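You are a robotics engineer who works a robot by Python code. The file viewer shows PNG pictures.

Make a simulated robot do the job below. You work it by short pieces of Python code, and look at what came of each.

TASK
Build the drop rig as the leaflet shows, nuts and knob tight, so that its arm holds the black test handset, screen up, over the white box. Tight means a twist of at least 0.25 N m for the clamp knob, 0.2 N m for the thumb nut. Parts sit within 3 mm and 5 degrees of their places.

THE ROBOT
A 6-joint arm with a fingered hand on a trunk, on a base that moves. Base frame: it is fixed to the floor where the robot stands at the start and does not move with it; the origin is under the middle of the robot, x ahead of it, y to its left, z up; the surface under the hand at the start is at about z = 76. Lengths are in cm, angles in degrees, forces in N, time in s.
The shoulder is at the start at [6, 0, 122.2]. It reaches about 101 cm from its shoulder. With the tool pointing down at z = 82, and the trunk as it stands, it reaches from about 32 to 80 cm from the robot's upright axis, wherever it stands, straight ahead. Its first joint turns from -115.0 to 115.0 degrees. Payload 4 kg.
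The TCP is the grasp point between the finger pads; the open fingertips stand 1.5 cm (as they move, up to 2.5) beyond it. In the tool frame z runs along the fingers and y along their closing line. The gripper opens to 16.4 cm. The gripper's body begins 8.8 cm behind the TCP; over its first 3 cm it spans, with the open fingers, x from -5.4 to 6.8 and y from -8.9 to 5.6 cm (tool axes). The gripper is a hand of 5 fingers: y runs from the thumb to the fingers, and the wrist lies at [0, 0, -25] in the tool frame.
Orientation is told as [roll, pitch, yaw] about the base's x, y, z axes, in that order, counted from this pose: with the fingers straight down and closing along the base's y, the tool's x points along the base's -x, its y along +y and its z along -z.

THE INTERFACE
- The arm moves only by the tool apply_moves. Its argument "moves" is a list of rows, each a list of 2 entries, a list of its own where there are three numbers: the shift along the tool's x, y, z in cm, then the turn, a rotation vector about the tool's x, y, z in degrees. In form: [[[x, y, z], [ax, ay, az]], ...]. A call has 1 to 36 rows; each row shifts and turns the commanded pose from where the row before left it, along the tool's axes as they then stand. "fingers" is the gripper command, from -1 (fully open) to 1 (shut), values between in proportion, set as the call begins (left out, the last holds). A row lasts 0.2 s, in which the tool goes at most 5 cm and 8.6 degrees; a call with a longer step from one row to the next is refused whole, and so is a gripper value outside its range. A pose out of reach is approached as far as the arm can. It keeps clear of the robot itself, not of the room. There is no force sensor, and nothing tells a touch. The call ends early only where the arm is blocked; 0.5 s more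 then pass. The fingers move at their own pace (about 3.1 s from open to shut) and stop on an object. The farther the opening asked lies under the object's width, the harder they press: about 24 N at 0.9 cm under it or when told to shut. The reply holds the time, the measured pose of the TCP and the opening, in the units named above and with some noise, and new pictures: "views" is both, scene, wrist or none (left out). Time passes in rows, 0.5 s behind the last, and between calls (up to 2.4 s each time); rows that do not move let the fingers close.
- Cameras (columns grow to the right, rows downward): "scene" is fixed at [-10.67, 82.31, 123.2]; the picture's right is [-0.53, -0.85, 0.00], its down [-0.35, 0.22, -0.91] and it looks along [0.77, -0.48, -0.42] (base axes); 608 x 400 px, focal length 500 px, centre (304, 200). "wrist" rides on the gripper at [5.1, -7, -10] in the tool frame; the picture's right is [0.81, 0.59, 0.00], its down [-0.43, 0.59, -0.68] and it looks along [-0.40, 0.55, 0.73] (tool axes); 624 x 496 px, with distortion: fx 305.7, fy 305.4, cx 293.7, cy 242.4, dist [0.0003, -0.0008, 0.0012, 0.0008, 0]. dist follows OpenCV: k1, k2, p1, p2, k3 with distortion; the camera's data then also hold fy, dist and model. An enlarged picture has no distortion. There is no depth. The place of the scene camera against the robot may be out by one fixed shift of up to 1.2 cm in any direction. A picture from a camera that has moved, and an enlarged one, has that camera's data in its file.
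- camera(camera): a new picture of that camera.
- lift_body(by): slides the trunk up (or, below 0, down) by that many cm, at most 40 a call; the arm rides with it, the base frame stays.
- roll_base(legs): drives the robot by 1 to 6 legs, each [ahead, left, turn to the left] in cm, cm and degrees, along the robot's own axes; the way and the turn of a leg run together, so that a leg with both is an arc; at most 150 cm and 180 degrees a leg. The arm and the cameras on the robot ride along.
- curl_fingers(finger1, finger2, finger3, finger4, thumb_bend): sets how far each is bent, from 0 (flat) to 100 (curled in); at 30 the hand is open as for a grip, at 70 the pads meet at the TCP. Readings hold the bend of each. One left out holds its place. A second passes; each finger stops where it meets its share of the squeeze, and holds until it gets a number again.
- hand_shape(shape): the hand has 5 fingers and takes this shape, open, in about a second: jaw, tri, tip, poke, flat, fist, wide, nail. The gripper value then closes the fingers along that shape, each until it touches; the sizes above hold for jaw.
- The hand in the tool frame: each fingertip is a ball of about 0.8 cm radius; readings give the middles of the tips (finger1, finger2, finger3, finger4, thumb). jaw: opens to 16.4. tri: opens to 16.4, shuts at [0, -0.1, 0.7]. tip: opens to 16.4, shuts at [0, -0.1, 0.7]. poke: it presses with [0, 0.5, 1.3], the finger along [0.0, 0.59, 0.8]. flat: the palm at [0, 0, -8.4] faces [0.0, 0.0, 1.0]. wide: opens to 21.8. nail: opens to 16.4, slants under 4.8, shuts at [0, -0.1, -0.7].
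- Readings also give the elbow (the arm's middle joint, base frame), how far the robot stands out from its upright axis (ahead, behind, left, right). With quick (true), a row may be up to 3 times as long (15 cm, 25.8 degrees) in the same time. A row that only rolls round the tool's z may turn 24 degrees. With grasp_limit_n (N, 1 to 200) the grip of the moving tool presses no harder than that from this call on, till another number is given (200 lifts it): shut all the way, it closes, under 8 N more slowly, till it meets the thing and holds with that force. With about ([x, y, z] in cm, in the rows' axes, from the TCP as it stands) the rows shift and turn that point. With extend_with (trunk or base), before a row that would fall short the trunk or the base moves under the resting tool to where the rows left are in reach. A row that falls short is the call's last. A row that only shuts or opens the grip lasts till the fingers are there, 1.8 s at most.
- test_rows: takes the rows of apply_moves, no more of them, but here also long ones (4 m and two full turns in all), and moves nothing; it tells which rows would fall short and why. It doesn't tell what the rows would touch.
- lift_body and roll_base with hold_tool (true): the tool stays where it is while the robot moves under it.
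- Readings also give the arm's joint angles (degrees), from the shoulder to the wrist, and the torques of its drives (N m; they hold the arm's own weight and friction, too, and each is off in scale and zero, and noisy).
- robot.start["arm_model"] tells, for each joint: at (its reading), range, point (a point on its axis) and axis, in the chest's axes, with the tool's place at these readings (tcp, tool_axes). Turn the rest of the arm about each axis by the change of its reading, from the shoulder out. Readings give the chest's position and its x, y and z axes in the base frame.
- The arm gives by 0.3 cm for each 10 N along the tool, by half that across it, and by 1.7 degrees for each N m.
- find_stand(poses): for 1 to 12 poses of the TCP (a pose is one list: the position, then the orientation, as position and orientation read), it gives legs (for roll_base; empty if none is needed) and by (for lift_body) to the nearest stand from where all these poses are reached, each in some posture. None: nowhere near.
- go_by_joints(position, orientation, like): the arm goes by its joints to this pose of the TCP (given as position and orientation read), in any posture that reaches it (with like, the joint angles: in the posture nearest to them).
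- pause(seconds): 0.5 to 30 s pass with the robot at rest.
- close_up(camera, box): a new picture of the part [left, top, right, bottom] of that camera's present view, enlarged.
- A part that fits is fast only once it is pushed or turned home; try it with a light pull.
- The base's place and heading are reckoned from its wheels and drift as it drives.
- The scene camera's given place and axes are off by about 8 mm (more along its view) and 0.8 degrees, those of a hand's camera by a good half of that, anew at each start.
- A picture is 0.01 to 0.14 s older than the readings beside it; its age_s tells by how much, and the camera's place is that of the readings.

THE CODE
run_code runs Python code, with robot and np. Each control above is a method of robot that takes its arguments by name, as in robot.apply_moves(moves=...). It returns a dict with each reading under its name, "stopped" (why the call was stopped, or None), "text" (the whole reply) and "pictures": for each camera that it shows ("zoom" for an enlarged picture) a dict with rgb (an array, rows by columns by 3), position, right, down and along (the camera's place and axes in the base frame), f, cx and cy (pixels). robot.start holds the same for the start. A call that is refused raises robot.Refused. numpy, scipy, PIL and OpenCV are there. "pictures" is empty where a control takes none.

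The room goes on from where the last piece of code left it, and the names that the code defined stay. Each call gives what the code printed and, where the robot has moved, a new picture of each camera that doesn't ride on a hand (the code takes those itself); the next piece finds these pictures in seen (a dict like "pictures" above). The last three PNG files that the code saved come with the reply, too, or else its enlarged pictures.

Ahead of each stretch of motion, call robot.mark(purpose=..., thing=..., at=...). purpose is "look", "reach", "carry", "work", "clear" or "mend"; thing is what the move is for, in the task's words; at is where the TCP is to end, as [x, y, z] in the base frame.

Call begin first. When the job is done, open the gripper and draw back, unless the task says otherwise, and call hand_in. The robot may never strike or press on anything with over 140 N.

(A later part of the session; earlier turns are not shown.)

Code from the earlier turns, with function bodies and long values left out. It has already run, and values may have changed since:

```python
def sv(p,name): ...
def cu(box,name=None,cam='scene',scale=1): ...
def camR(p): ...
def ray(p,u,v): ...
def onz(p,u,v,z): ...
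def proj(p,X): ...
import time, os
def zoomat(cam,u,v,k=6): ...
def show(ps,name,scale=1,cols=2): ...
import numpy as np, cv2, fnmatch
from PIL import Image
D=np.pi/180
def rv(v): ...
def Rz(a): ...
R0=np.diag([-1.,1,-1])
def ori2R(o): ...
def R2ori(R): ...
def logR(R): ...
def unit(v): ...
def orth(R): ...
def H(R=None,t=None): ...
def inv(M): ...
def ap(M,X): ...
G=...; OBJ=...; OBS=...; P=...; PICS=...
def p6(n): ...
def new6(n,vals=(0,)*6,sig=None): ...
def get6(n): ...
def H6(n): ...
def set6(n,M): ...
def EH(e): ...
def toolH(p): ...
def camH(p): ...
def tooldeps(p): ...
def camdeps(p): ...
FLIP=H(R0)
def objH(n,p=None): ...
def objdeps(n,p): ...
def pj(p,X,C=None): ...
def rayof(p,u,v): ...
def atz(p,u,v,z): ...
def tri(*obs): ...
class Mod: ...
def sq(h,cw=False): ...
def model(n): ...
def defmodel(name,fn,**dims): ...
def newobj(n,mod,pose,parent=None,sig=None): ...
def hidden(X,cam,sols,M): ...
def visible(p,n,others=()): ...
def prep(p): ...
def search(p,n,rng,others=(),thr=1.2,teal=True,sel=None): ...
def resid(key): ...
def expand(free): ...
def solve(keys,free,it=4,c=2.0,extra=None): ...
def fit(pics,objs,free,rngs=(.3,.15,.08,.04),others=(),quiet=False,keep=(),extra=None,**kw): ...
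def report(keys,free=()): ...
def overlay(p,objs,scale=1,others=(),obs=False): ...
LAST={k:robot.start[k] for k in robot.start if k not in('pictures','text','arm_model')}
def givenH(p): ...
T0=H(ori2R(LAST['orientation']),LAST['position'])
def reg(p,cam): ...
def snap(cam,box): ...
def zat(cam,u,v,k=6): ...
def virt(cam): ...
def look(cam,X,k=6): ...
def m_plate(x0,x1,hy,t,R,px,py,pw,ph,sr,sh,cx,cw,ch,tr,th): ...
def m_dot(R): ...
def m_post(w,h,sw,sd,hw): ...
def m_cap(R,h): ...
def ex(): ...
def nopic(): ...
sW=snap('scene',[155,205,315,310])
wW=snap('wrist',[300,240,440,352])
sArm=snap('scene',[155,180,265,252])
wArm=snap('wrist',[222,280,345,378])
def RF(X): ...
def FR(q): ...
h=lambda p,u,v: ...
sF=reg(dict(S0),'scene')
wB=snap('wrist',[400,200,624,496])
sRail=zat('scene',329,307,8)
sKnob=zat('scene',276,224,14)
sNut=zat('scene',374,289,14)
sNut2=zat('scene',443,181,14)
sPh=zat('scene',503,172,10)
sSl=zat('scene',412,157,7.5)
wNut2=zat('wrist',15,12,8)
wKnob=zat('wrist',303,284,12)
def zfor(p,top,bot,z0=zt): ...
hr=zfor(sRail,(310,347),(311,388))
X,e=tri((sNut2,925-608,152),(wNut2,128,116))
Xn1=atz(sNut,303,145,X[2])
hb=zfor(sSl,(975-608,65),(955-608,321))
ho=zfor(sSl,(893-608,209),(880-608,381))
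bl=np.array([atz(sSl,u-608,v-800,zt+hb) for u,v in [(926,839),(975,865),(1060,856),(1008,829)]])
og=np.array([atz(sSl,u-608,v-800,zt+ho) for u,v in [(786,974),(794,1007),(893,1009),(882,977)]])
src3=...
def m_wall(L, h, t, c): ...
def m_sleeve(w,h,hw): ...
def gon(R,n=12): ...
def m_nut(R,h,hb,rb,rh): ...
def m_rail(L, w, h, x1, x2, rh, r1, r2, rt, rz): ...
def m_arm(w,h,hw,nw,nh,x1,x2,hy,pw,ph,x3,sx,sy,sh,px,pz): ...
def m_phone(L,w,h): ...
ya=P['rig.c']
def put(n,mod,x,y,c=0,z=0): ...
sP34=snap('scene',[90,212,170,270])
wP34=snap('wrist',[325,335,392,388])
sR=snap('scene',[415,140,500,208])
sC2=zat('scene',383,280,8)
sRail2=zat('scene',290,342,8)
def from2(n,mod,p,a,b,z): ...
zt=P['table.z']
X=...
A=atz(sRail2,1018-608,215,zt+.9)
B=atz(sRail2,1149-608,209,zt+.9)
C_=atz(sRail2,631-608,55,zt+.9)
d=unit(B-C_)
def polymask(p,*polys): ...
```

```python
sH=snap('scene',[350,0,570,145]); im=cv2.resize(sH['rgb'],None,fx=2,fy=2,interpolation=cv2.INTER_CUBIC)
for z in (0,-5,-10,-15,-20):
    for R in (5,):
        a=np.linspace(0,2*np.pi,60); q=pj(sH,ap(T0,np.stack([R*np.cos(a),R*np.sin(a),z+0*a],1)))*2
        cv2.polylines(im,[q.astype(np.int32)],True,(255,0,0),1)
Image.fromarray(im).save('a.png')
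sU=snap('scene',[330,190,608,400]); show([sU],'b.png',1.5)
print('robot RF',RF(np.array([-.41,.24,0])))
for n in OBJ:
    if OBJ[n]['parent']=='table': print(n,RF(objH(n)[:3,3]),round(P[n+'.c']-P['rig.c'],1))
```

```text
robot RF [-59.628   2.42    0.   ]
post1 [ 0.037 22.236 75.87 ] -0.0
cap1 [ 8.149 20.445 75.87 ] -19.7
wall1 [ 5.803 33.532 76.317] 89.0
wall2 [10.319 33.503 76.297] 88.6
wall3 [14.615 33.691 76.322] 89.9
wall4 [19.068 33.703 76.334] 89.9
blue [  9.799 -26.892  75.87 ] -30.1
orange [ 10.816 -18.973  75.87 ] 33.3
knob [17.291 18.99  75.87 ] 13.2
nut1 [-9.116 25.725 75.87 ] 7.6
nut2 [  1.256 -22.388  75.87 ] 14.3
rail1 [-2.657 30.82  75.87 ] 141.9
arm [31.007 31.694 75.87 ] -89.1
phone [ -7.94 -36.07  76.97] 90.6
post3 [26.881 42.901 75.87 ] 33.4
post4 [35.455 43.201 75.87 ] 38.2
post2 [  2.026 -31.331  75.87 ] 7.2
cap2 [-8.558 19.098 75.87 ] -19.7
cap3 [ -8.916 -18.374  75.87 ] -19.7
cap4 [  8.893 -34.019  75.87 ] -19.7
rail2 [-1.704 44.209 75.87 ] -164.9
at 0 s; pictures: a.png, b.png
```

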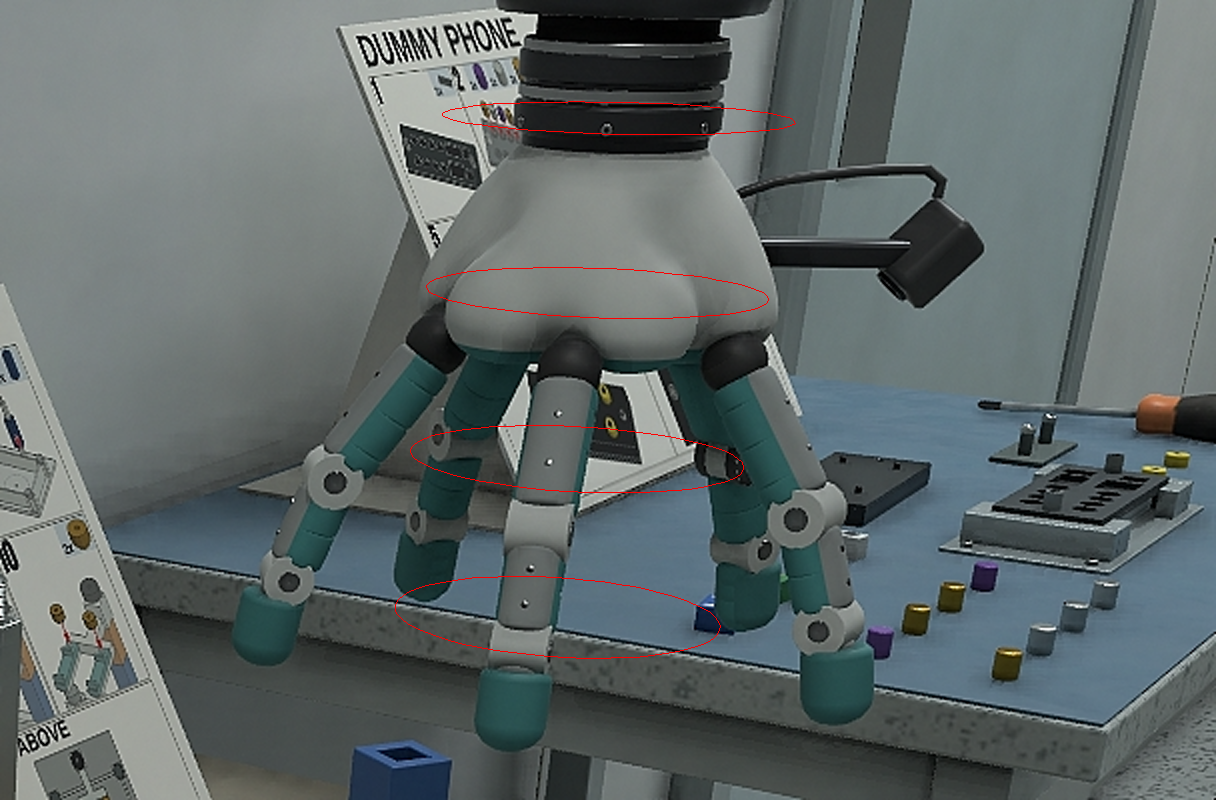

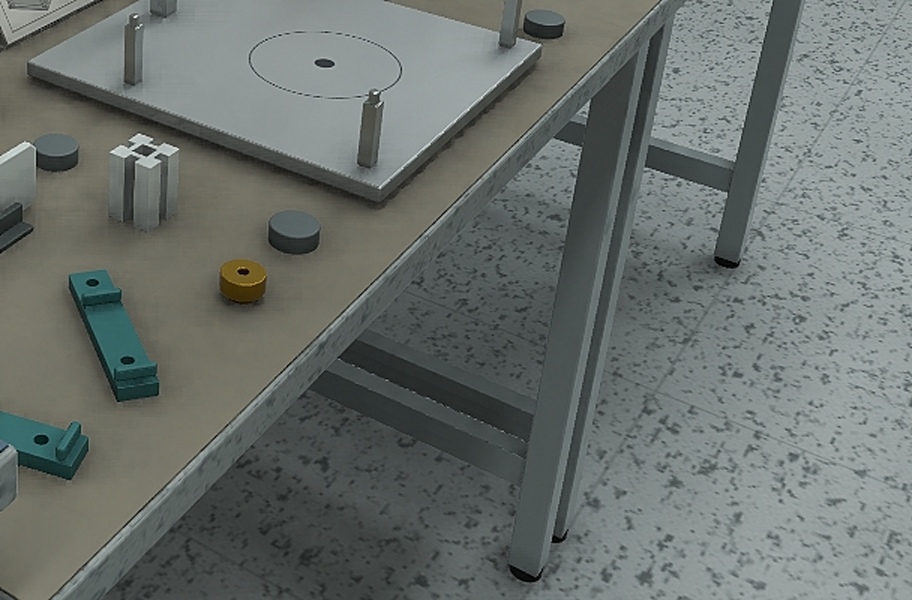

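```python
print('leg',RF(atz(sU,525/1.5,578/1.5,0)),RF(atz(sU,558/1.5,540/1.5,0)),RF(atz(sU,727/1.5,263/1.5,0)))
print('table corner by wrist',RF(atz(wB,1128/2,140/2,zt)),RF(atz(wP34,873-624,360,zt)))
# blue table's right edge: plane from scene, plane from wrist
o,d1=rayof(sF,45,208);_,d2=rayof(sF,293,347);n1=np.cross(d1,d2)
for uv in [(1030,455),(1245,368)]:
    o2,d=rayof(wB,uv[0]/2,uv[1]/2); X=o2+d*((o-o2)@n1)/(d@n1); print('blue edge',RF(X))
print('blue corners',RF(atz(sF,45,208,X[2])),RF(atz(sF,293,347,X[2])))
# leaflet plane
wL=snap('wrist',[140,230,290,420]); show([wL],'a.png',1.5)
A=atz(sF,293,207,zt);B=atz(sF,392,158,zt)
for n,uv,Y in [('tl',(236,74),A),('tr',(350,51),B)]:
    o,d=rayof(sF,*uv); e=unit(B-A); X=o+d*((Y-o)@e)/(d@e); print(n,RF(X))
def pose(x,y,z,yaw): 
    return list(map(float,FR([x,y,z])))+[0,0,float(yaw+P['rig.c'])]
r=robot.find_stand(poses=[pose(26.9,42.9,81,-57),pose(31,27,78,-90),pose(8.9,-34,78,-90),pose(-8.6,19,78,-90),pose(14,0,110,-90)]); print(r['text'])
```

```text
leg [ -8.88  -42.454   0.   ] [ -9.626 -50.324   0.   ] [  -8.594 -121.042    0.   ]
table corner by wrist [-14.16   49.724  75.87 ] [39.578 49.76  75.87 ]
blue edge [-3.137 51.449 85.642]
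blue edge [-11.275  51.508  85.725]
blue corners [40.099 51.593 85.725] [-14.364  51.503  85.725]
tl [ 36.75    9.02  102.078]
tr [ 34.881 -30.982 102.365]
legs: [[30.0, 22.5, 0.0], [0.0, 0.0, 15.0]]
by: 10.0
at 0 s; pictures: scene, a.png
```

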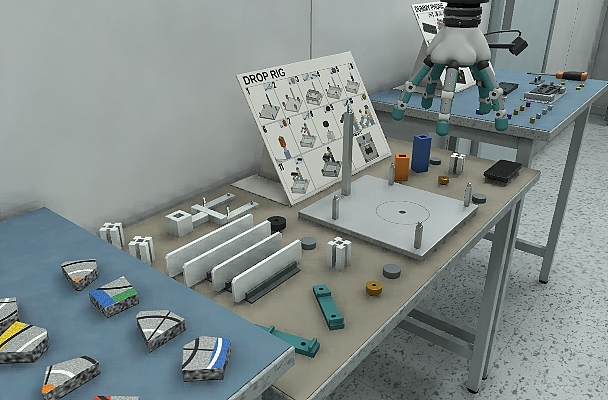

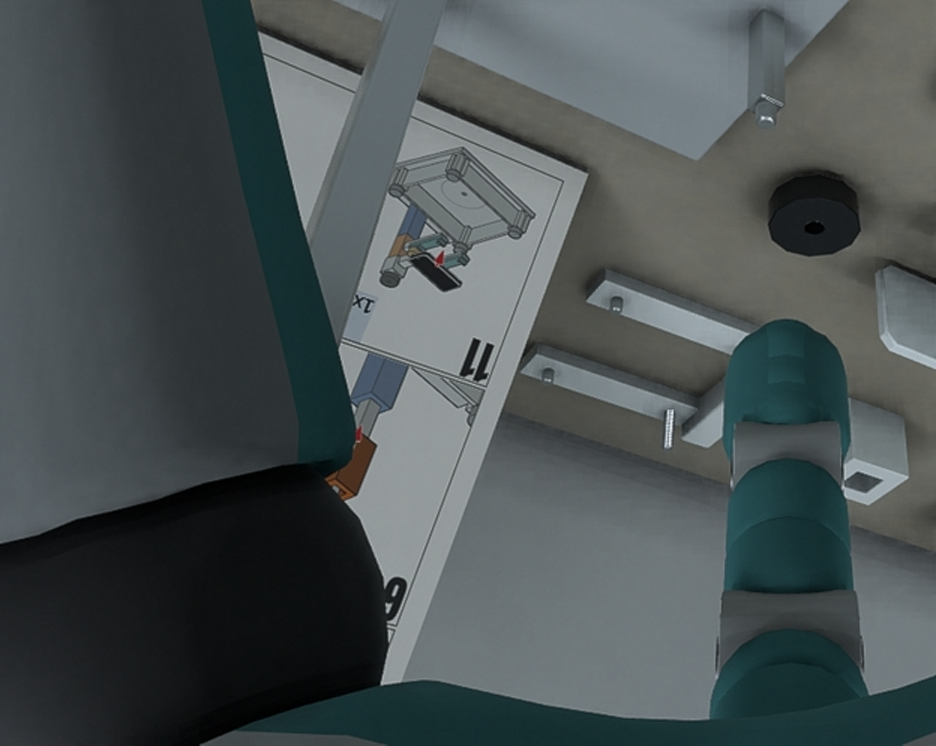

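```python
src4=r'''
LOG=globals().get('LOG',[])
def upd(r,sync=True,quiet=False):
    for k in r:
        if k not in('pictures','text'): LAST[k]=r[k]
    G['shot']+=1; new6('s%d'%G['shot'],sig=(.03,.03,.03,.06,.06,.06))
    M=meas(); dv=M[:3,3]-G['cmd'][:3,3]; dr=logR(M[:3,:3]@G['cmd'][:3,:3].T)
    LOG.append(dict(LAST,dv=dv,dr=dr,shot=G['shot']))
    if not quiet: print('t%.1f RF%s yaw%.1f dev%s rot%s open%.2f q%s tq%s %s'%(r['time'],RF(M[:3,3]).round(2),R2ori(M[:3,:3])[2]-P['rig.c'],dv.round(2),dr.round(2),r['opening'],np.round(r['joint angles']).astype(int).tolist(),r['joint torques'],r['stopped'] or ''))
    if r['stopped']: print(r['text'])
    if sync or r['stopped']: G['cmd']=M
    return r
def meas(): return EH(G['epoch'])@H(ori2R(LAST['orientation']),LAST['position'])
def cur(): return toolH(virt('scene'))
def TP(q,yaw,lean=(0,0)):
    # tool pose from rig-frame place and yaw; lean: rotation vector about rig x,y
    return H(Rz(P['rig.c'])@rv([lean[0],lean[1],0])@Rz(yaw)@R0,FR(q))
def up(M,dz,dx=0,dy=0):
    M=M.copy(); M[:3,3]+=Rz(P['rig.c'])@[dx,dy,dz]; return M
def plan(ws,start=None,v=4.5,sm=1.6,w=8.0):
    A=G['cmd'] if start is None else start; dense=[A]; n=20
    for x in ws:
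        B,vv=x if isinstance(x,tuple) else (x,v)
        d=B[:3,3]-A[:3,3]; r=logR(A[:3,:3].T@B[:3,:3]); T=max(np.linalg.norm(d)/vv,np.linalg.norm(r)/w,.05); k=int(np.ceil(T*n))
        dense+=[H(A[:3,:3]@rv(r*t),A[:3,3]+d*t) for t in np.arange(1,k+1)/k]; A=B
    X=np.array(dense); k=max(int(sm*n),1); X=np.concatenate([np.repeat(X[:1],k-1,0),X,np.repeat(X[-1:],k-1,0)])
    c=np.cumsum(np.concatenate([0*X[:1],X]),0); X=(c[k:]-c[:-k])/k
    N=int(np.ceil((len(X)-1)/n)); out=[]
    for t in np.linspace(0,len(X)-1,N+1):
        i=min(int(t),len(X)-2); M=X[i]+(X[i+1]-X[i])*(t-i); out.append(H(orth(M[:3,:3]),M[:3,3]))
    return out
def rows(ps):
    R=[]
    for A,B in zip(ps,ps[1:]):
        d=inv(A)@B; R.append([[round(float(x),4) for x in d[:3,3]],[round(float(x),4) for x in logR(d[:3,:3])]])
    return R
def gval(o): return float(np.clip(1-o/8.2,-1,1))
def run(ps,o=None,lim=None,sync=True,wait=0,quiet=False,**kw):
    R=rows(ps)+[[[0,0,0],[0,0,0]]]*wait; k=0
    while k<len(R):
        a=dict(kw)
        if k==0:
            if o is not None: a['fingers']=gval(o)
            if lim is not None: a['grasp_limit_n']=lim
        r=robot.apply_moves(moves=R[k:k+36],**a); k+=36; G['cmd']=ps[min(k,len(ps)-1)]
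        upd(r,sync and k>=len(R),quiet)
        if r['stopped']: break
    return r
def grip(o,lim=None,n=1,sync=True): return run([G['cmd']],o=o,lim=lim,wait=n,sync=sync)
def mark(purpose,thing,M):
    X=ap(inv(EH(G['epoch'])),M[:3,3] if np.ndim(M)==2 else M); robot.mark(purpose=purpose,thing=thing,at=[round(float(x),1) for x in X])
FAZ=np.radians([-18,54,126,198,270])
TIPZ=globals().get('TIPZ',([.8,2.5,4.2,6.5,9,11.9],[.7,1.4,1.7,1.5,.7,-1.4]))
def hand(rs):
    # spheres (x,y,z,r) in the tool frame; rs: radial places of the five tips
    S=[]
    for az,r in zip(FAZ,np.broadcast_to(rs,5)):
        z=np.interp(r,*TIPZ); B=np.array([4.2,-8.3]);Dj=np.array([r-max(r-9,0)*.3,z-1.7]);d=Dj-B;L=np.linalg.norm(d);l1,l2=5.3,3.6
        a=min((l1**2-l2**2+L*L)/(2*L),l1);hh=np.sqrt(max(l1**2-a*a,0));u=d/L;Mj=B+a*u+hh*np.array([u[1],-u[0]])
        for q,rr in [(B,1.1),((2*B+Mj)/3,1.0),((B+2*Mj)/3,1.0),(Mj,1.2),((Mj+Dj)/2,1.0),(Dj,1.1),([r,z],1.0)]: S.append([q[0]*np.cos(az),q[0]*np.sin(az),q[1],rr])
    for az in np.arange(10)*np.pi/5: S+=[[3.6*np.cos(az),3.6*np.sin(az),-10.2,1.9],[2*np.cos(az),2*np.sin(az),-12.5,2]]
    S+=[[0,0,-10.4,2],[0,0,-16,3.2],[0,0,-20,4.3],[0,0,-25,5],[5.7,-7.8,-11.2,2.0],[3.8,-5.3,-11,.8],[5.5,-7.6,-13.3,1]]
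    return np.array(S)
def boxes(skip=()):
    Bx=[]; F=objH('rig').copy();F[2,3]=0
    env=dict(table=([-14.3,-45,72],[40,49.8,P['table.z']]),bluetable=([-14.4,51.4,60],[40,150,85.8]),roomwall=([G.get('wallx',41.3),-200,0],[60,200,250]),rack=([4,27.7,75],[21,39.6,77.4]),puzzle=([-14,56,85],[40,150,88]))
    for n,(a,b) in env.items(): Bx.append((n,F,np.array(a,float),np.array(b,float)))
    Bx.append(('leaflet',F@H(Rz(-1.8)@rv([0,30.5,0]),[20.7,0,P['table.z']]),np.array([0,-30.8,0]),np.array([.4,9.7,30.6])))
    for n,o in OBJ.items():
        if o['model'] in(None,'dot') or n in skip or o['parent']=='tool' or o.get('ghost'): continue
        M=objH(n)
        for loops,z0,z1,Mp,r in model(n).sol: Bx.append((n,M if Mp is None else M@Mp,np.r_[loops[0].min(0),z0],np.r_[loops[0].max(0),z1]))
    return [b for b in Bx if b[0] not in skip]
def heldpts():
    S=[]
    for n,o in OBJ.items():
        if o['parent']=='tool' and not o.get('ghost'):
            X=ap(FLIP@H6(n),model(n).A[::3,:3]); S.append(np.c_[X,np.zeros(len(X))])
    return np.concatenate(S) if S else np.zeros((0,4))
def clear(ps,rs,skip=(),lim=2.5,held=True):
    pp=[ps[0]]
    for A,B in zip(ps,ps[1:]): pp+=[A+(B-A)*t for t in (1/3,2/3,1)]
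    res={}
    for tag,S in (('',hand(rs)),('held:',heldpts() if held else [])):
        if len(S)==0: continue
        X=np.array([ap(M,S[:,:3]) for M in pp])
        for n,M,a,b in boxes(skip):
            q=ap(inv(M),X); e=np.maximum(a-q,q-b); d=np.linalg.norm(np.maximum(e,0),axis=-1)+np.minimum(e.max(-1),0)-S[:,3]
            i=np.unravel_index(d.argmin(),d.shape)
            if d[i]<lim and d[i]<res.get(tag+n,(99,))[0]: res[tag+n]=(round(float(d[i]),2),round(i[0]/3,1),int(i[1]))
    print('rows',len(ps)-1,'clear',res); return res
def test(ps):
    t=robot.test_rows(moves=rows(ps)[:36])['text']; print(t); return t
'''
open('vis4.py','w').write(src4); exec(src4)
G['cmd']=meas()
tgt=FR([-44.8,20,0]); d=tgt[:2]-np.array([-.41,.24]); th=19.7
leg=Rz(-th/2)[:2,:2]@d/np.sinc(th/2/180); print(tgt,leg)
mark('reach','corner post',FR([5,35,99.5]))
r=robot.roll_base(legs=[[float(leg[0]),float(leg[1]),th]]); print(r['text'])
G['epoch']=1; G['c1']=FR([0,10,77]); new6('E1',sig=(2,2,0,0,0,2)); upd(r)
w=reg(robot.camera(camera='wrist')['pictures']['wrist'],'wrist')
show([overlay(w,'wall1 wall2 wall3 wall4 post1 post3 post4 arm cap1 knob rail1 rail2 nut1 cap2 rig',2)],'a.png')
```

```text
[ 7.638 21.784  0.   ] [11.673 19.948]
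time: 2.1
position: [48.98, 53.06, 99.52]
orientation: [-0.1, 0.0, 20.5]
opening: 16.4
shape: jaw
bend: [30.0, 30.0, 30.0, 30.0, 30.0]
fingertips: [[8.48, -2.8, 0.72], [5.3, 7.28, 0.72], [-5.3, 7.31, 0.62], [-8.56, -2.81, 0.68], [-0.01, -8.98, 0.68]]
joint angles: [-19.4, 22.8, 0.0, 117.4, -0.1, 39.9, -70.6]
joint torques: [1.23, -18.14, 0.51, -5.54, -0.11, -0.14, -0.1]
elbow: [26.98, 34.44, 153.17]
trunk travel left (down, up): [-75.0, 24.0]
robot x, y, heading: [7.63, 21.36, 20.5]
stands out: [59.3, 33.5, 31.4, 31.3]
chest position: [8.0, 21.56, 122.08]
chest axes: [[0.9367, 0.35, -0.0015], [-0.35, 0.9367, -0.0017], [0.0008, 0.0021, 1.0]]
t2.1 RF[ 4.65 35.54 99.52] yaw0.8 dev[-0.61 37.59  0.05] rot[ 0.02 -0.1  20.5 ] open16.40 q[-19, 23, 0, 117, 0, 40, -71] tq[1.23, -18.14, 0.51, -5.54, -0.11, -0.14, -0.1]
at 2 s; pictures: scene, a.png
```

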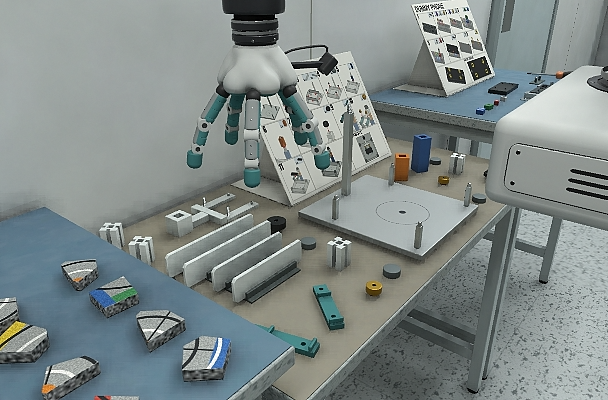

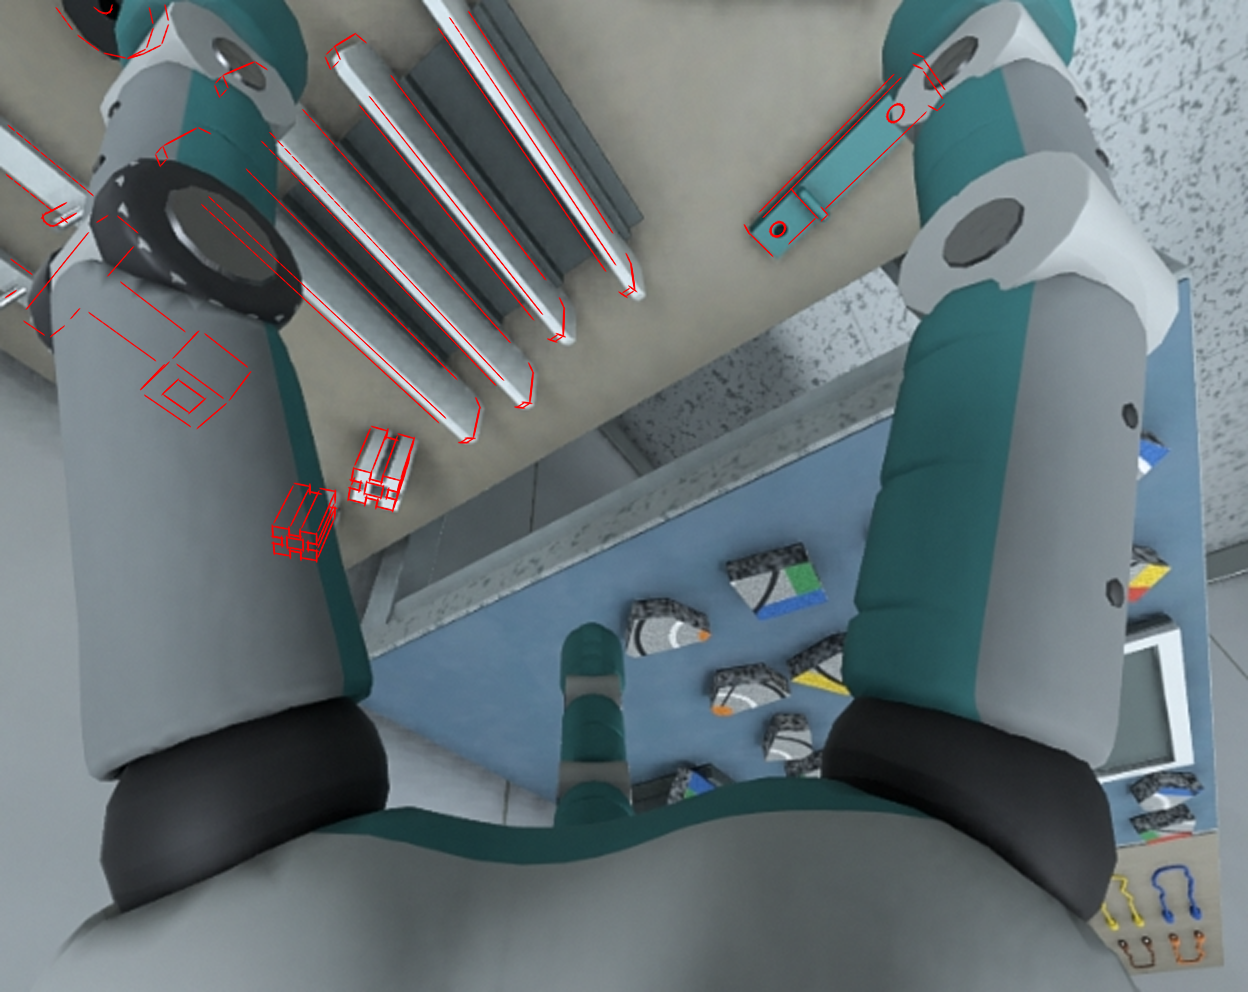

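```python
wa=look('wrist',objH('post3')[:3,3]+[0,0,2],7); wb=look('wrist',objH('rail2')[:3,3]+[-3,-2,0],4.5); wc=snap('wrist',[140,0,340,159]); wd=snap('wrist',[190,100,340,230])
fit([wa],'post3','E1:xy',rngs=(.6,.3,.15))
k1=fit([wa],'post3','E1:xy',rngs=(.1,.06))
k2=fit([wb],'rail2','E1:xyc',rngs=(.4,.2,.1,.06),keep=k1,teal=False)
for uv in [(598,432),(638,474)]: print('floor line',RF(atz(w,uv[0]/2,uv[1]/2,0)))
we=snap('wrist',[170,190,350,333])
show([overlay(wa,'post3'),overlay(wb,'rail2'),overlay(wd,'wall1 wall2 wall3 wall4'),we],'a.png')
```

```text
w46/post3 147/147 0.11mm; 
E1.x=0.247(0.004) E1.y=-0.135(0.005)
w46/post3 143/147 0.08mm; 
E1.x=0.241(0.004) E1.y=-0.130(0.005)
w47/rail2 92/145 0.04mm; 
E1.x=0.094(0.008) E1.y=-0.089(0.004) E1.c=-0.201(0.009)
floor line [46.415 98.789  0.   ]
floor line [ 45.863 114.761   0.   ]
at 2 s; pictures: a.png
```

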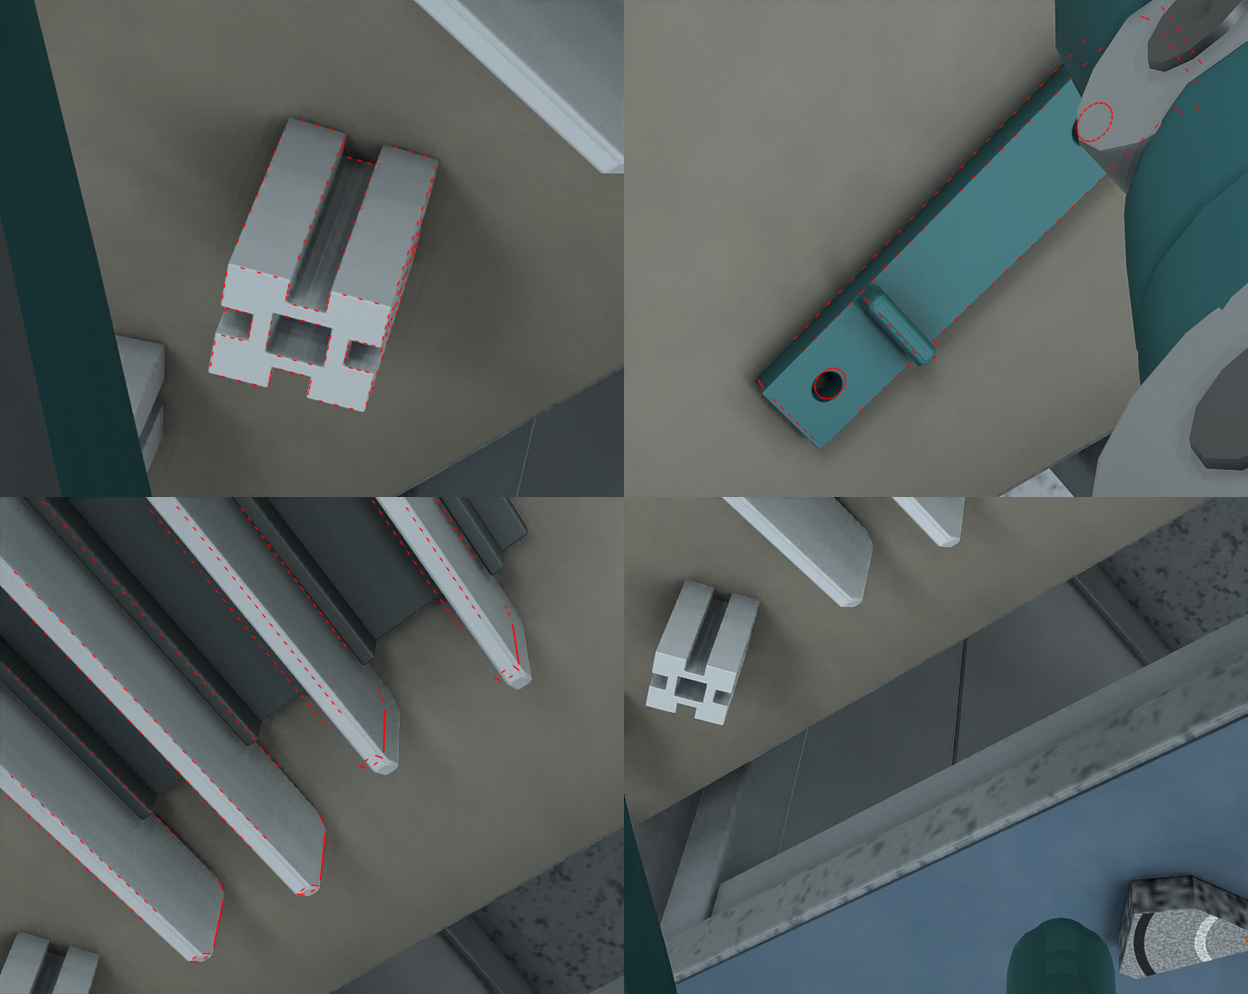

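```python
for uv in [(1107-624,560-497),(1172-624,650-497)]: print('floor line',RF(atz(we,*uv,0)))
o,d1=rayof(we,965-624,638-497);_,d2=rayof(we,955-624,762-497);n1=np.cross(d1,d2)
o2,d=rayof(wP34,1115-624,375); print('seam',RF(o2+d*((o-o2)@n1)/(d@n1)))
G['cmd']=meas()
def Yaw(n): 
    M=objH(n); return np.degrees(np.arctan2(M[1,0],M[0,0]))-P['rig.c']
def At(n,q=(0,0,0)): return RF(ap(objH(n),q))
g=TP([*At('post1')[:2],80.4],Yaw('post1'))
ps=plan([up(g,6)]); clear(plan([up(g,6),g]),3.9)
mark('reach','corner post',g); run(ps,o=6.2,wait=2)
print(LAST['fingertips'],LAST['bend'])
w=reg(robot.camera(camera='wrist')['pictures']['wrist'],'wrist'); s=look('scene',meas()[:3,3]+[0,0,2],3.5)
show([overlay(w,'post1 wall1 cap1 rail1',1.5)],'a.png'); show([s],'b.png',1.5)
```

```text
floor line [40.203 97.807  0.   ]
floor line [ 41.347 115.654   0.   ]
seam [186.319 233.183 -22.991]
rows 8 clear {'table': (1.88, np.float64(8.0), 6), 'rack': (2.15, np.float64(8.0), 20), 'post1': (0.79, np.float64(8.0), 12), 'cap1': (2.32, np.float64(8.0), 27), 'wall1': (1.96, np.float64(8.0), 18)}
t4.9 RF[-0.16 22.17 86.3 ] yaw0.1 dev[-0.17 -0.13 -0.1 ] rot[-0.1   0.28  0.16] open6.24 q[-3, 35, 0, 129, 0, 17, -86] tq[0.66, -17.93, 0.42, -2.71, -0.13, -0.03, -0.05] 
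[[3.66, -1.24, 0.62], [2.35, 3.06, 0.6], [-2.17, 3.12, 0.52], [-3.71, -1.15, 0.6], [0.0, -3.94, 0.6]] [55.0, 55.0, 55.0, 55.0, 55.0]
at 5 s; pictures: scene, a.png, b.png
```

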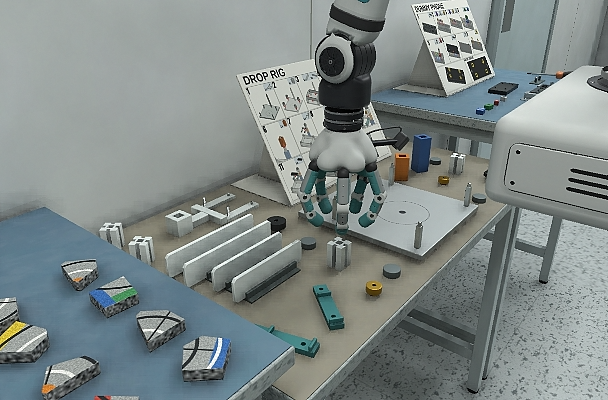

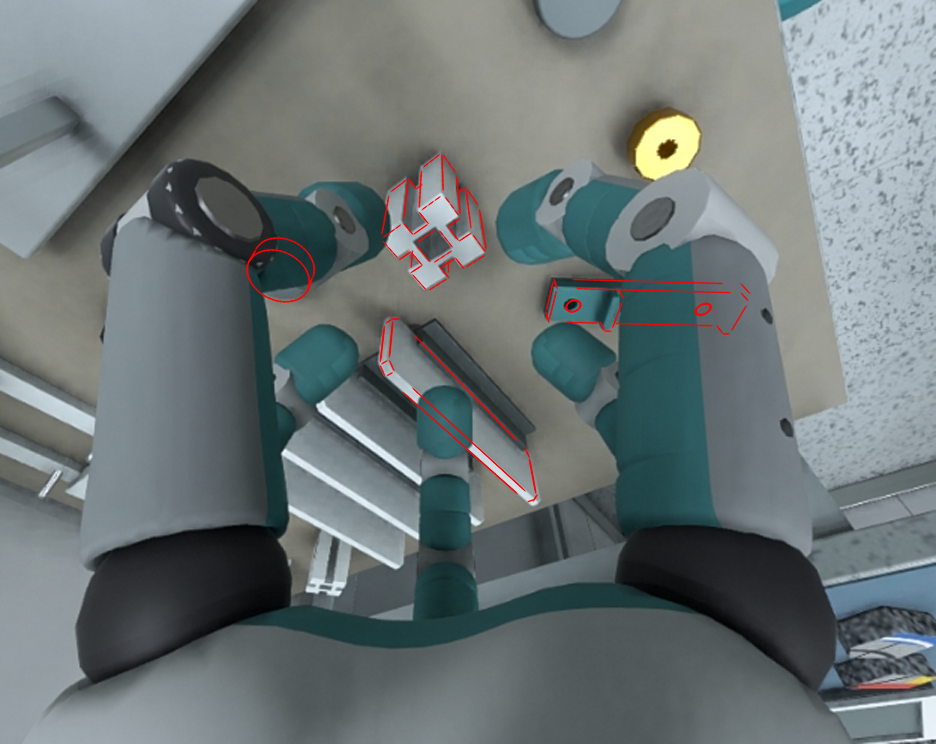

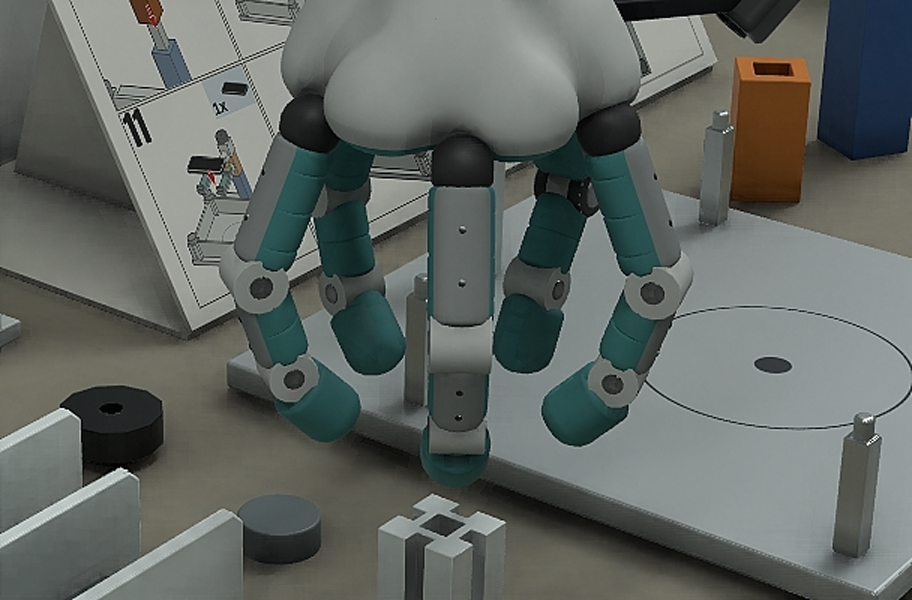

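```python
def hand(rs):
    S=[]
    for az,r in zip(FAZ,np.broadcast_to(rs,5)):
        k=[.8,3.9,9,11.9]; f=lambda a,b:np.array([np.interp(r,k,a),np.interp(r,k,b)])
        B=np.array([4.2,-8.3]);Mj=f([4.6,6.15,7.6,8.5],[-3.1,-3.5,-4.2,-5.2]);Dj=f([2.3,5.1,8.9,11.1],[-.2,-.6,-1,-2.8]);Tp=f(k,[.7,.6,.7,-1.4])
        for q,rr in [(B,1.0),((2*B+Mj)/3,.95),((B+2*Mj)/3,.95),(Mj,1.15),((Mj+Dj)/2,.95),(Dj,1.0),(Tp,1.0)]: S.append([q[0]*np.cos(az),q[0]*np.sin(az),q[1],rr])
    for az in np.arange(10)*np.pi/5: S+=[[3.6*np.cos(az),3.6*np.sin(az),-10.2,1.9],[2*np.cos(az),2*np.sin(az),-12.5,2]]
    S+=[[0,0,-10.4,2],[0,0,-16,3.2],[0,0,-20,4.3],[0,0,-25,5],[5.7,-7.8,-11.2,2.0],[3.8,-5.3,-11,.8],[5.5,-7.6,-13.3,1]]
    return np.array(S)
def tipr(): 
    f=np.array(LAST['fingertips']); return np.hypot(f[:,0],f[:,1])
def handmask(p,grow=.15,rs=None):
    S=hand(tipr() if rs is None else rs)[:35].reshape(5,7,4); T=toolH(p); C=camH(p); m=np.zeros(p['rgb'].shape[:2],np.uint8)
    for F in S:
        for a,b in zip(F,F[1:]):
            for t in (0,.25,.5,.75,1):
                s=a+(b-a)*t; X=ap(T,s[:3]); d=X-C[:3,3]; L=np.linalg.norm(d); u=unit(np.cross(d,[.3,.2,1])); v=unit(np.cross(d,u)); an=np.arange(16)*np.pi/8
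                Q=X+(s[3]+grow)*L/np.sqrt(max(L*L-s[3]**2,1))*(np.outer(np.cos(an),u)+np.outer(np.sin(an),v))
                if ((Q-C[:3,3])@C[:3,2]).min()>.3: cv2.fillConvexPoly(m,np.clip(pj(p,Q,C),-2e4,2e4).astype(np.int32),1)
    return m>0
def purge():
    for p in PICS:
        for k in ('blur','teal'): p.pop(k,None)
def lookat(cam,n,k,q=(0,0,0)):
    v=virt(cam); p=look(cam,ap(objH(n,v),q),k); p['rs']=tipr(); return p
a=lookat('wrist','post1',4.5,(0,0,2.5)); b=lookat('wrist','nut1',6,(0,0,1)); c=lookat('wrist','rail1',6,(0.5,0,1)); d=lookat('wrist','wall1',3,(0,0,2)); e=lookat('wrist','cap2',6,(0,0,1))
s='s%d'%G['shot']
fit([a],'post1',s+':xyz',rngs=(.3,.15,.08,.05))
for q,n in ((b,'nut1'),(c,'rail1'),(e,'cap2')): fit([q],n,[],rngs=(.15,),teal=False)
bad=[k for k in OBS if k[1].startswith('wall') or k[1] in('phone',) or (PICS[k[0]]['id']==wArm['id'])]
for k in bad: OBS.pop(k)
def bundle(extra_free='',it=3,maxshots=40):
    keys=[k for k in OBS if len(OBS[k]['i']) and not OBJ[k[1]].get('nob')]
    sh=sorted({PICS[k[0]]['shot'] for k in keys if PICS[k[0]]['cam']=='wrist' or OBJ[k[1]]['parent']=='tool'})
    fr='S W E1:xyc table.z rig:xyzc '+' '.join('s%d'%i for i in sh)
    for n in {k[1] for k in keys}:
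        o=OBJ[n]
        if 'free' in o: fr+=' '+n+':'+o['free'] if o['free'] else ''
        elif o['parent']=='table': fr+=' '+n+(':xy' if o['model']=='cap' else ':xyc')
        elif o['parent']=='tool': fr+=' '+n
    fr+=' '+DIMS+' '+extra_free
    solve(keys,fr,it=it); report([], 'S W E1:xyc table.z rig:xyzc'); return keys
DIMS='plate_x1 plate_hy plate_px plate_py plate_pw plate_ph plate_cx plate_cw plate_ch dot_R post_* cap_* rail_L rail_w rail_h rail_x1 rail_x2 nut_R nut_h nut_hb knob_R knob_h knob_hb blue_h blue_w orange_h orange_w'
for k in [k for k in OBS if k[1]=='arm']: OBS.pop(k)
t=time.time(); keys=bundle(it=4); print(time.time()-t); report([k for k in keys if PICS[k[0]]['cam']=='wrist'],DIMS); print([get6('s%d'%i) for i in range(G['shot']+1)])
mk=handmask(w); im=w['rgb'].copy(); im[mk]=im[mk]*.6+np.array([100,0,0])
show([overlay(a,'post1'),overlay(b,'nut1'),overlay(c,'rail1'),im],'a.png')
```

```text
w53/post1 141/151 0.13mm; 
s2.x=-0.072(0.004) s2.y=0.077(0.011) s2.z=0.050(0.021)
w54/nut1 53/78 0.76mm; 
w55/rail1 75/87 0.35mm; 
w57/cap2 31/31 0.43mm; 
S.x=-0.169(0.377) S.y=0.146(0.365) S.z=-0.709(0.324) S.a=0.231(0.011) S.b=0.229(0.015) S.c=0.532(0.181) W.x=-0.019(0.321) W.y=0.070(0.323) W.z=-0.103(0.322) W.a=-0.004(0.050) W.b=0.142(0.132) W.c=0.043(0.127) E1.x=0.008(0.134) E1.y=-0.019(0.122) E1.c=-0.151(0.077) table.z=75.728(0.325) rig.x=56.637(0.324) rig.y=18.027(0.329) rig.z=77.345(0.324) rig.c=19.828(0.182)
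1.4883148670196533
w21/post1 138/148 0.04mm; w20/cap1 79/81 0.15mm; w15/rig 58/65 0.07mm; w16/rig 50/56 0.08mm; w17/rig 78/86 0.10mm; w18/dot 32/32 0.03mm; w38/post3 118/147 0.07mm; w38/post4 125/146 0.07mm; w35/nut2 55/55 0.06mm; w36/knob 75/78 0.06mm; w46/post3 143/147 0.06mm; w47/rail2 92/145 0.04mm; w53/post1 141/151 0.04mm; w54/nut1 53/78 0.30mm; w55/rail1 75/87 0.06mm; w57/cap2 31/31 0.48mm; 
plate_x1=16.807(0.029) plate_hy=12.851(0.023) plate_px=8.935(0.015) plate_py=10.924(0.019) plate_pw=0.974(0.004) plate_ph=4.300(0.017) plate_cx=13.900(0.023) plate_cw=1.561(0.005) plate_ch=18.394(0.035) dot_R=0.712(0.004) post_w=2.951(0.006) post_h=4.445(0.010) post_sw=0.731(0.003) post_sd=0.588(0.004) post_hw=1.086(0.007) cap_R=1.481(0.004) cap_h=1.188(0.008) rail_L=10.024(0.018) rail_w=2.169(0.006) rail_h=0.872(0.007) rail_x1=-1.083(0.009) rail_x2=6.967(0.012) nut_R=1.285(0.003) nut_h=1.611(0.009) nut_hb=0.509(0.011) knob_R=1.991(0.005) knob_h=1.788(0.010) knob_hb=0.486(0.013) blue_h=8.903(0.027) blue_w=3.103(0.009) orange_h=5.904(0.032) orange_w=3.160(0.011)
[array([ 0.   , -0.   , -0.009,  0.024,  0.01 , -0.006]), array([ 0.008, -0.018, -0.004, -0.029, -0.019, -0.01 ]), array([-0.008,  0.018,  0.014,  0.011,  0.005,  0.019])]
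at 5 s; pictures: a.png
```

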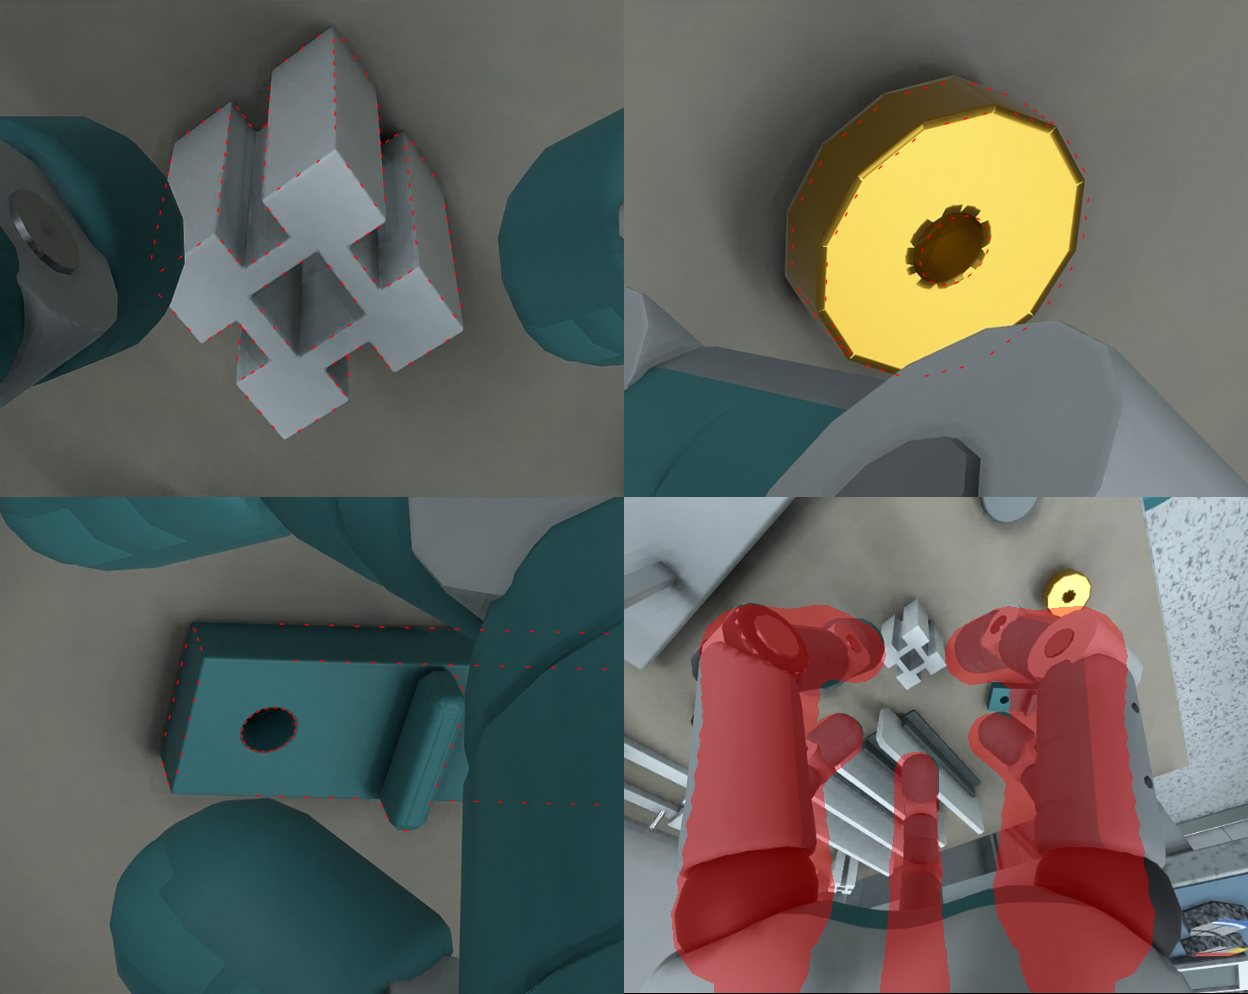

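```python
def lookat(cam,n,k,q=(0,0,0)):
    v=virt(cam); p=look(cam,ap(objH(n,v),q),k); p['mask']=handmask(p); return p
for q in (a,b,c,e): q['mask']=handmask(q)
fit([b],'nut1','nut1:xyc',rngs=(.15,.08,.04),keep=[k for k in OBS if k[1]=='nut1'],quiet=True); OBS.pop((e['id'],'cap2'))
bundle()
G['wallx']=41.0
def takeup(n,new=None):
    new=new or n+'h'; M=objH(n); OBJ[n]['ghost']=True; OBJ[new]=dict(model=OBJ[n]['model'],parent='tool'); new6(new); set6(new,inv(cur()@FLIP)@M); return new
G['cmd']=cur()
g=TP([*At('post1')[:2],P['table.z']+4.45+0.6-1.25],Yaw('post1'))
run(plan([(g,3)],sm=1.2))
t0=LAST['time']; grip(0,lim=16,n=3); print(LAST['fingertips'],LAST['bend'])
takeup('post1'); print(get6('post1h'))
a=lookat('wrist','post1h',3,(0,0,3)); s=lookat('scene','post1h',6,(0,0,3)); show([overlay(a,'post1h'),overlay(s,'post1h')],'a.png')
```

```text
S.x=-0.152(0.378) S.y=0.149(0.365) S.z=-0.724(0.324) S.a=0.224(0.012) S.b=0.233(0.015) S.c=0.520(0.182) W.x=-0.012(0.321) W.y=0.072(0.323) W.z=-0.109(0.322) W.a=0.016(0.050) W.b=0.152(0.132) W.c=0.051(0.128) E1.x=-0.003(0.134) E1.y=-0.020(0.122) E1.c=-0.178(0.078) table.z=75.726(0.325) rig.x=56.619(0.324) rig.y=18.028(0.330) rig.z=77.345(0.324) rig.c=19.820(0.183)
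t6.1 RF[ 0.42 22.19 79.8 ] yaw-0.9 dev[0.38 0.05 0.27] rot[-0.06 -0.44 -0.04] open6.24 q[-3, 46, 0, 124, -1, 10, -85] tq[0.78, -19.73, 0.54, -1.5, -0.22, -0.16, 0.01] 
t8.4 RF[ 0.4  22.17 79.8 ] yaw-0.9 dev[-0.01 -0.02  0.  ] rot[0. 0. 0.] open2.84 q[-3, 46, 0, 124, -1, 9, -85] tq[0.84, -19.32, 0.42, -1.95, -0.14, -0.06, -0.08] 
[[1.75, -0.65, 0.5], [0.78, 1.43, 0.48], [-0.88, 1.38, 0.49], [-2.0, -0.59, 0.66], [0.01, -2.1, 0.6]] [65.0, 67.0, 67.0, 64.0, 62.0]
[-0.389  0.106 -4.071  0.2    0.4    0.043]
at 8 s; pictures: scene, a.png
```

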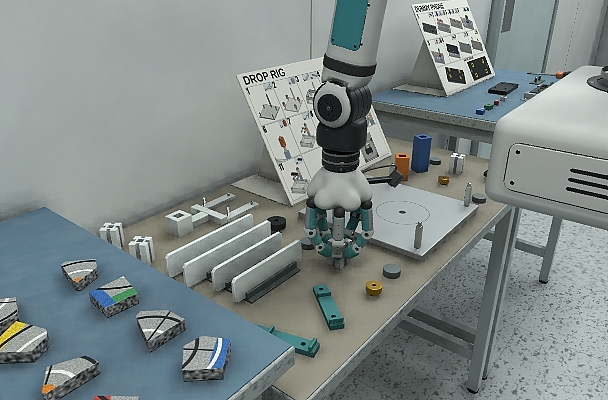

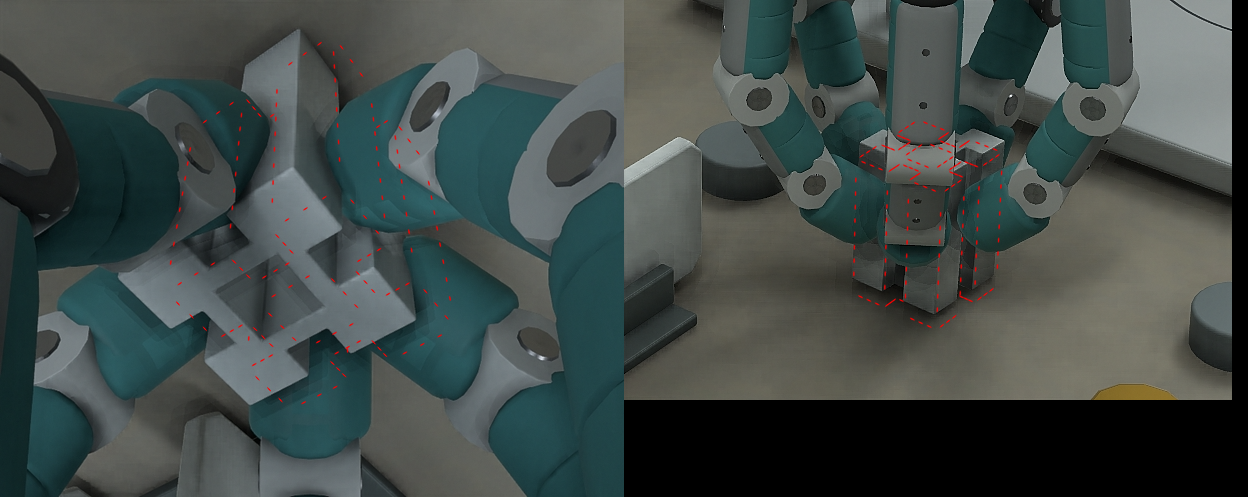

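```python
P['post1h.x']=0;P['post1h.y']=0
a.pop('mask');s.pop('mask')
fit([a,s],'post1h','post1h',rngs=(.3,.2,.1,.06,.04))
im=overlay(a,'post1h',2); 
for X in ap(cur(),np.array(LAST['fingertips'])):
    u=pj(a,X)*2; cv2.circle(im,(int(u[0]),int(u[1])),int(2*.8*a['f']/np.linalg.norm(X-camH(a)[:3,3])),(255,255,0),1)
Image.fromarray(im).save('a.png')
s2=lookat('scene','post1h',11,(0,0,3)); im=overlay(s2,'post1h',2)
for X in ap(cur(),np.array(LAST['fingertips'])):
    u=pj(s2,X)*2; cv2.circle(im,(int(u[0]),int(u[1])),int(2*.8*s2['f']/np.linalg.norm(X-camH(s2)[:3,3])),(255,255,0),1)
Image.fromarray(im).save('b.png')
print(RF(objH('post1h',a)[:3,3]),At('post1'))
```

```text
w58/post1h 45/148 0.16mm; s59/post1h 72/147 0.32mm; 
post1h.x=-0.086(0.011) post1h.y=-0.227(0.021) post1h.z=-4.314(0.009) post1h.a=-1.267(0.286) post1h.b=2.477(0.184) post1h.c=2.690(0.270)
[ 0.253 21.992 75.429] [ 0.046 22.267 75.726]
at 8 s; pictures: a.png, b.png
```

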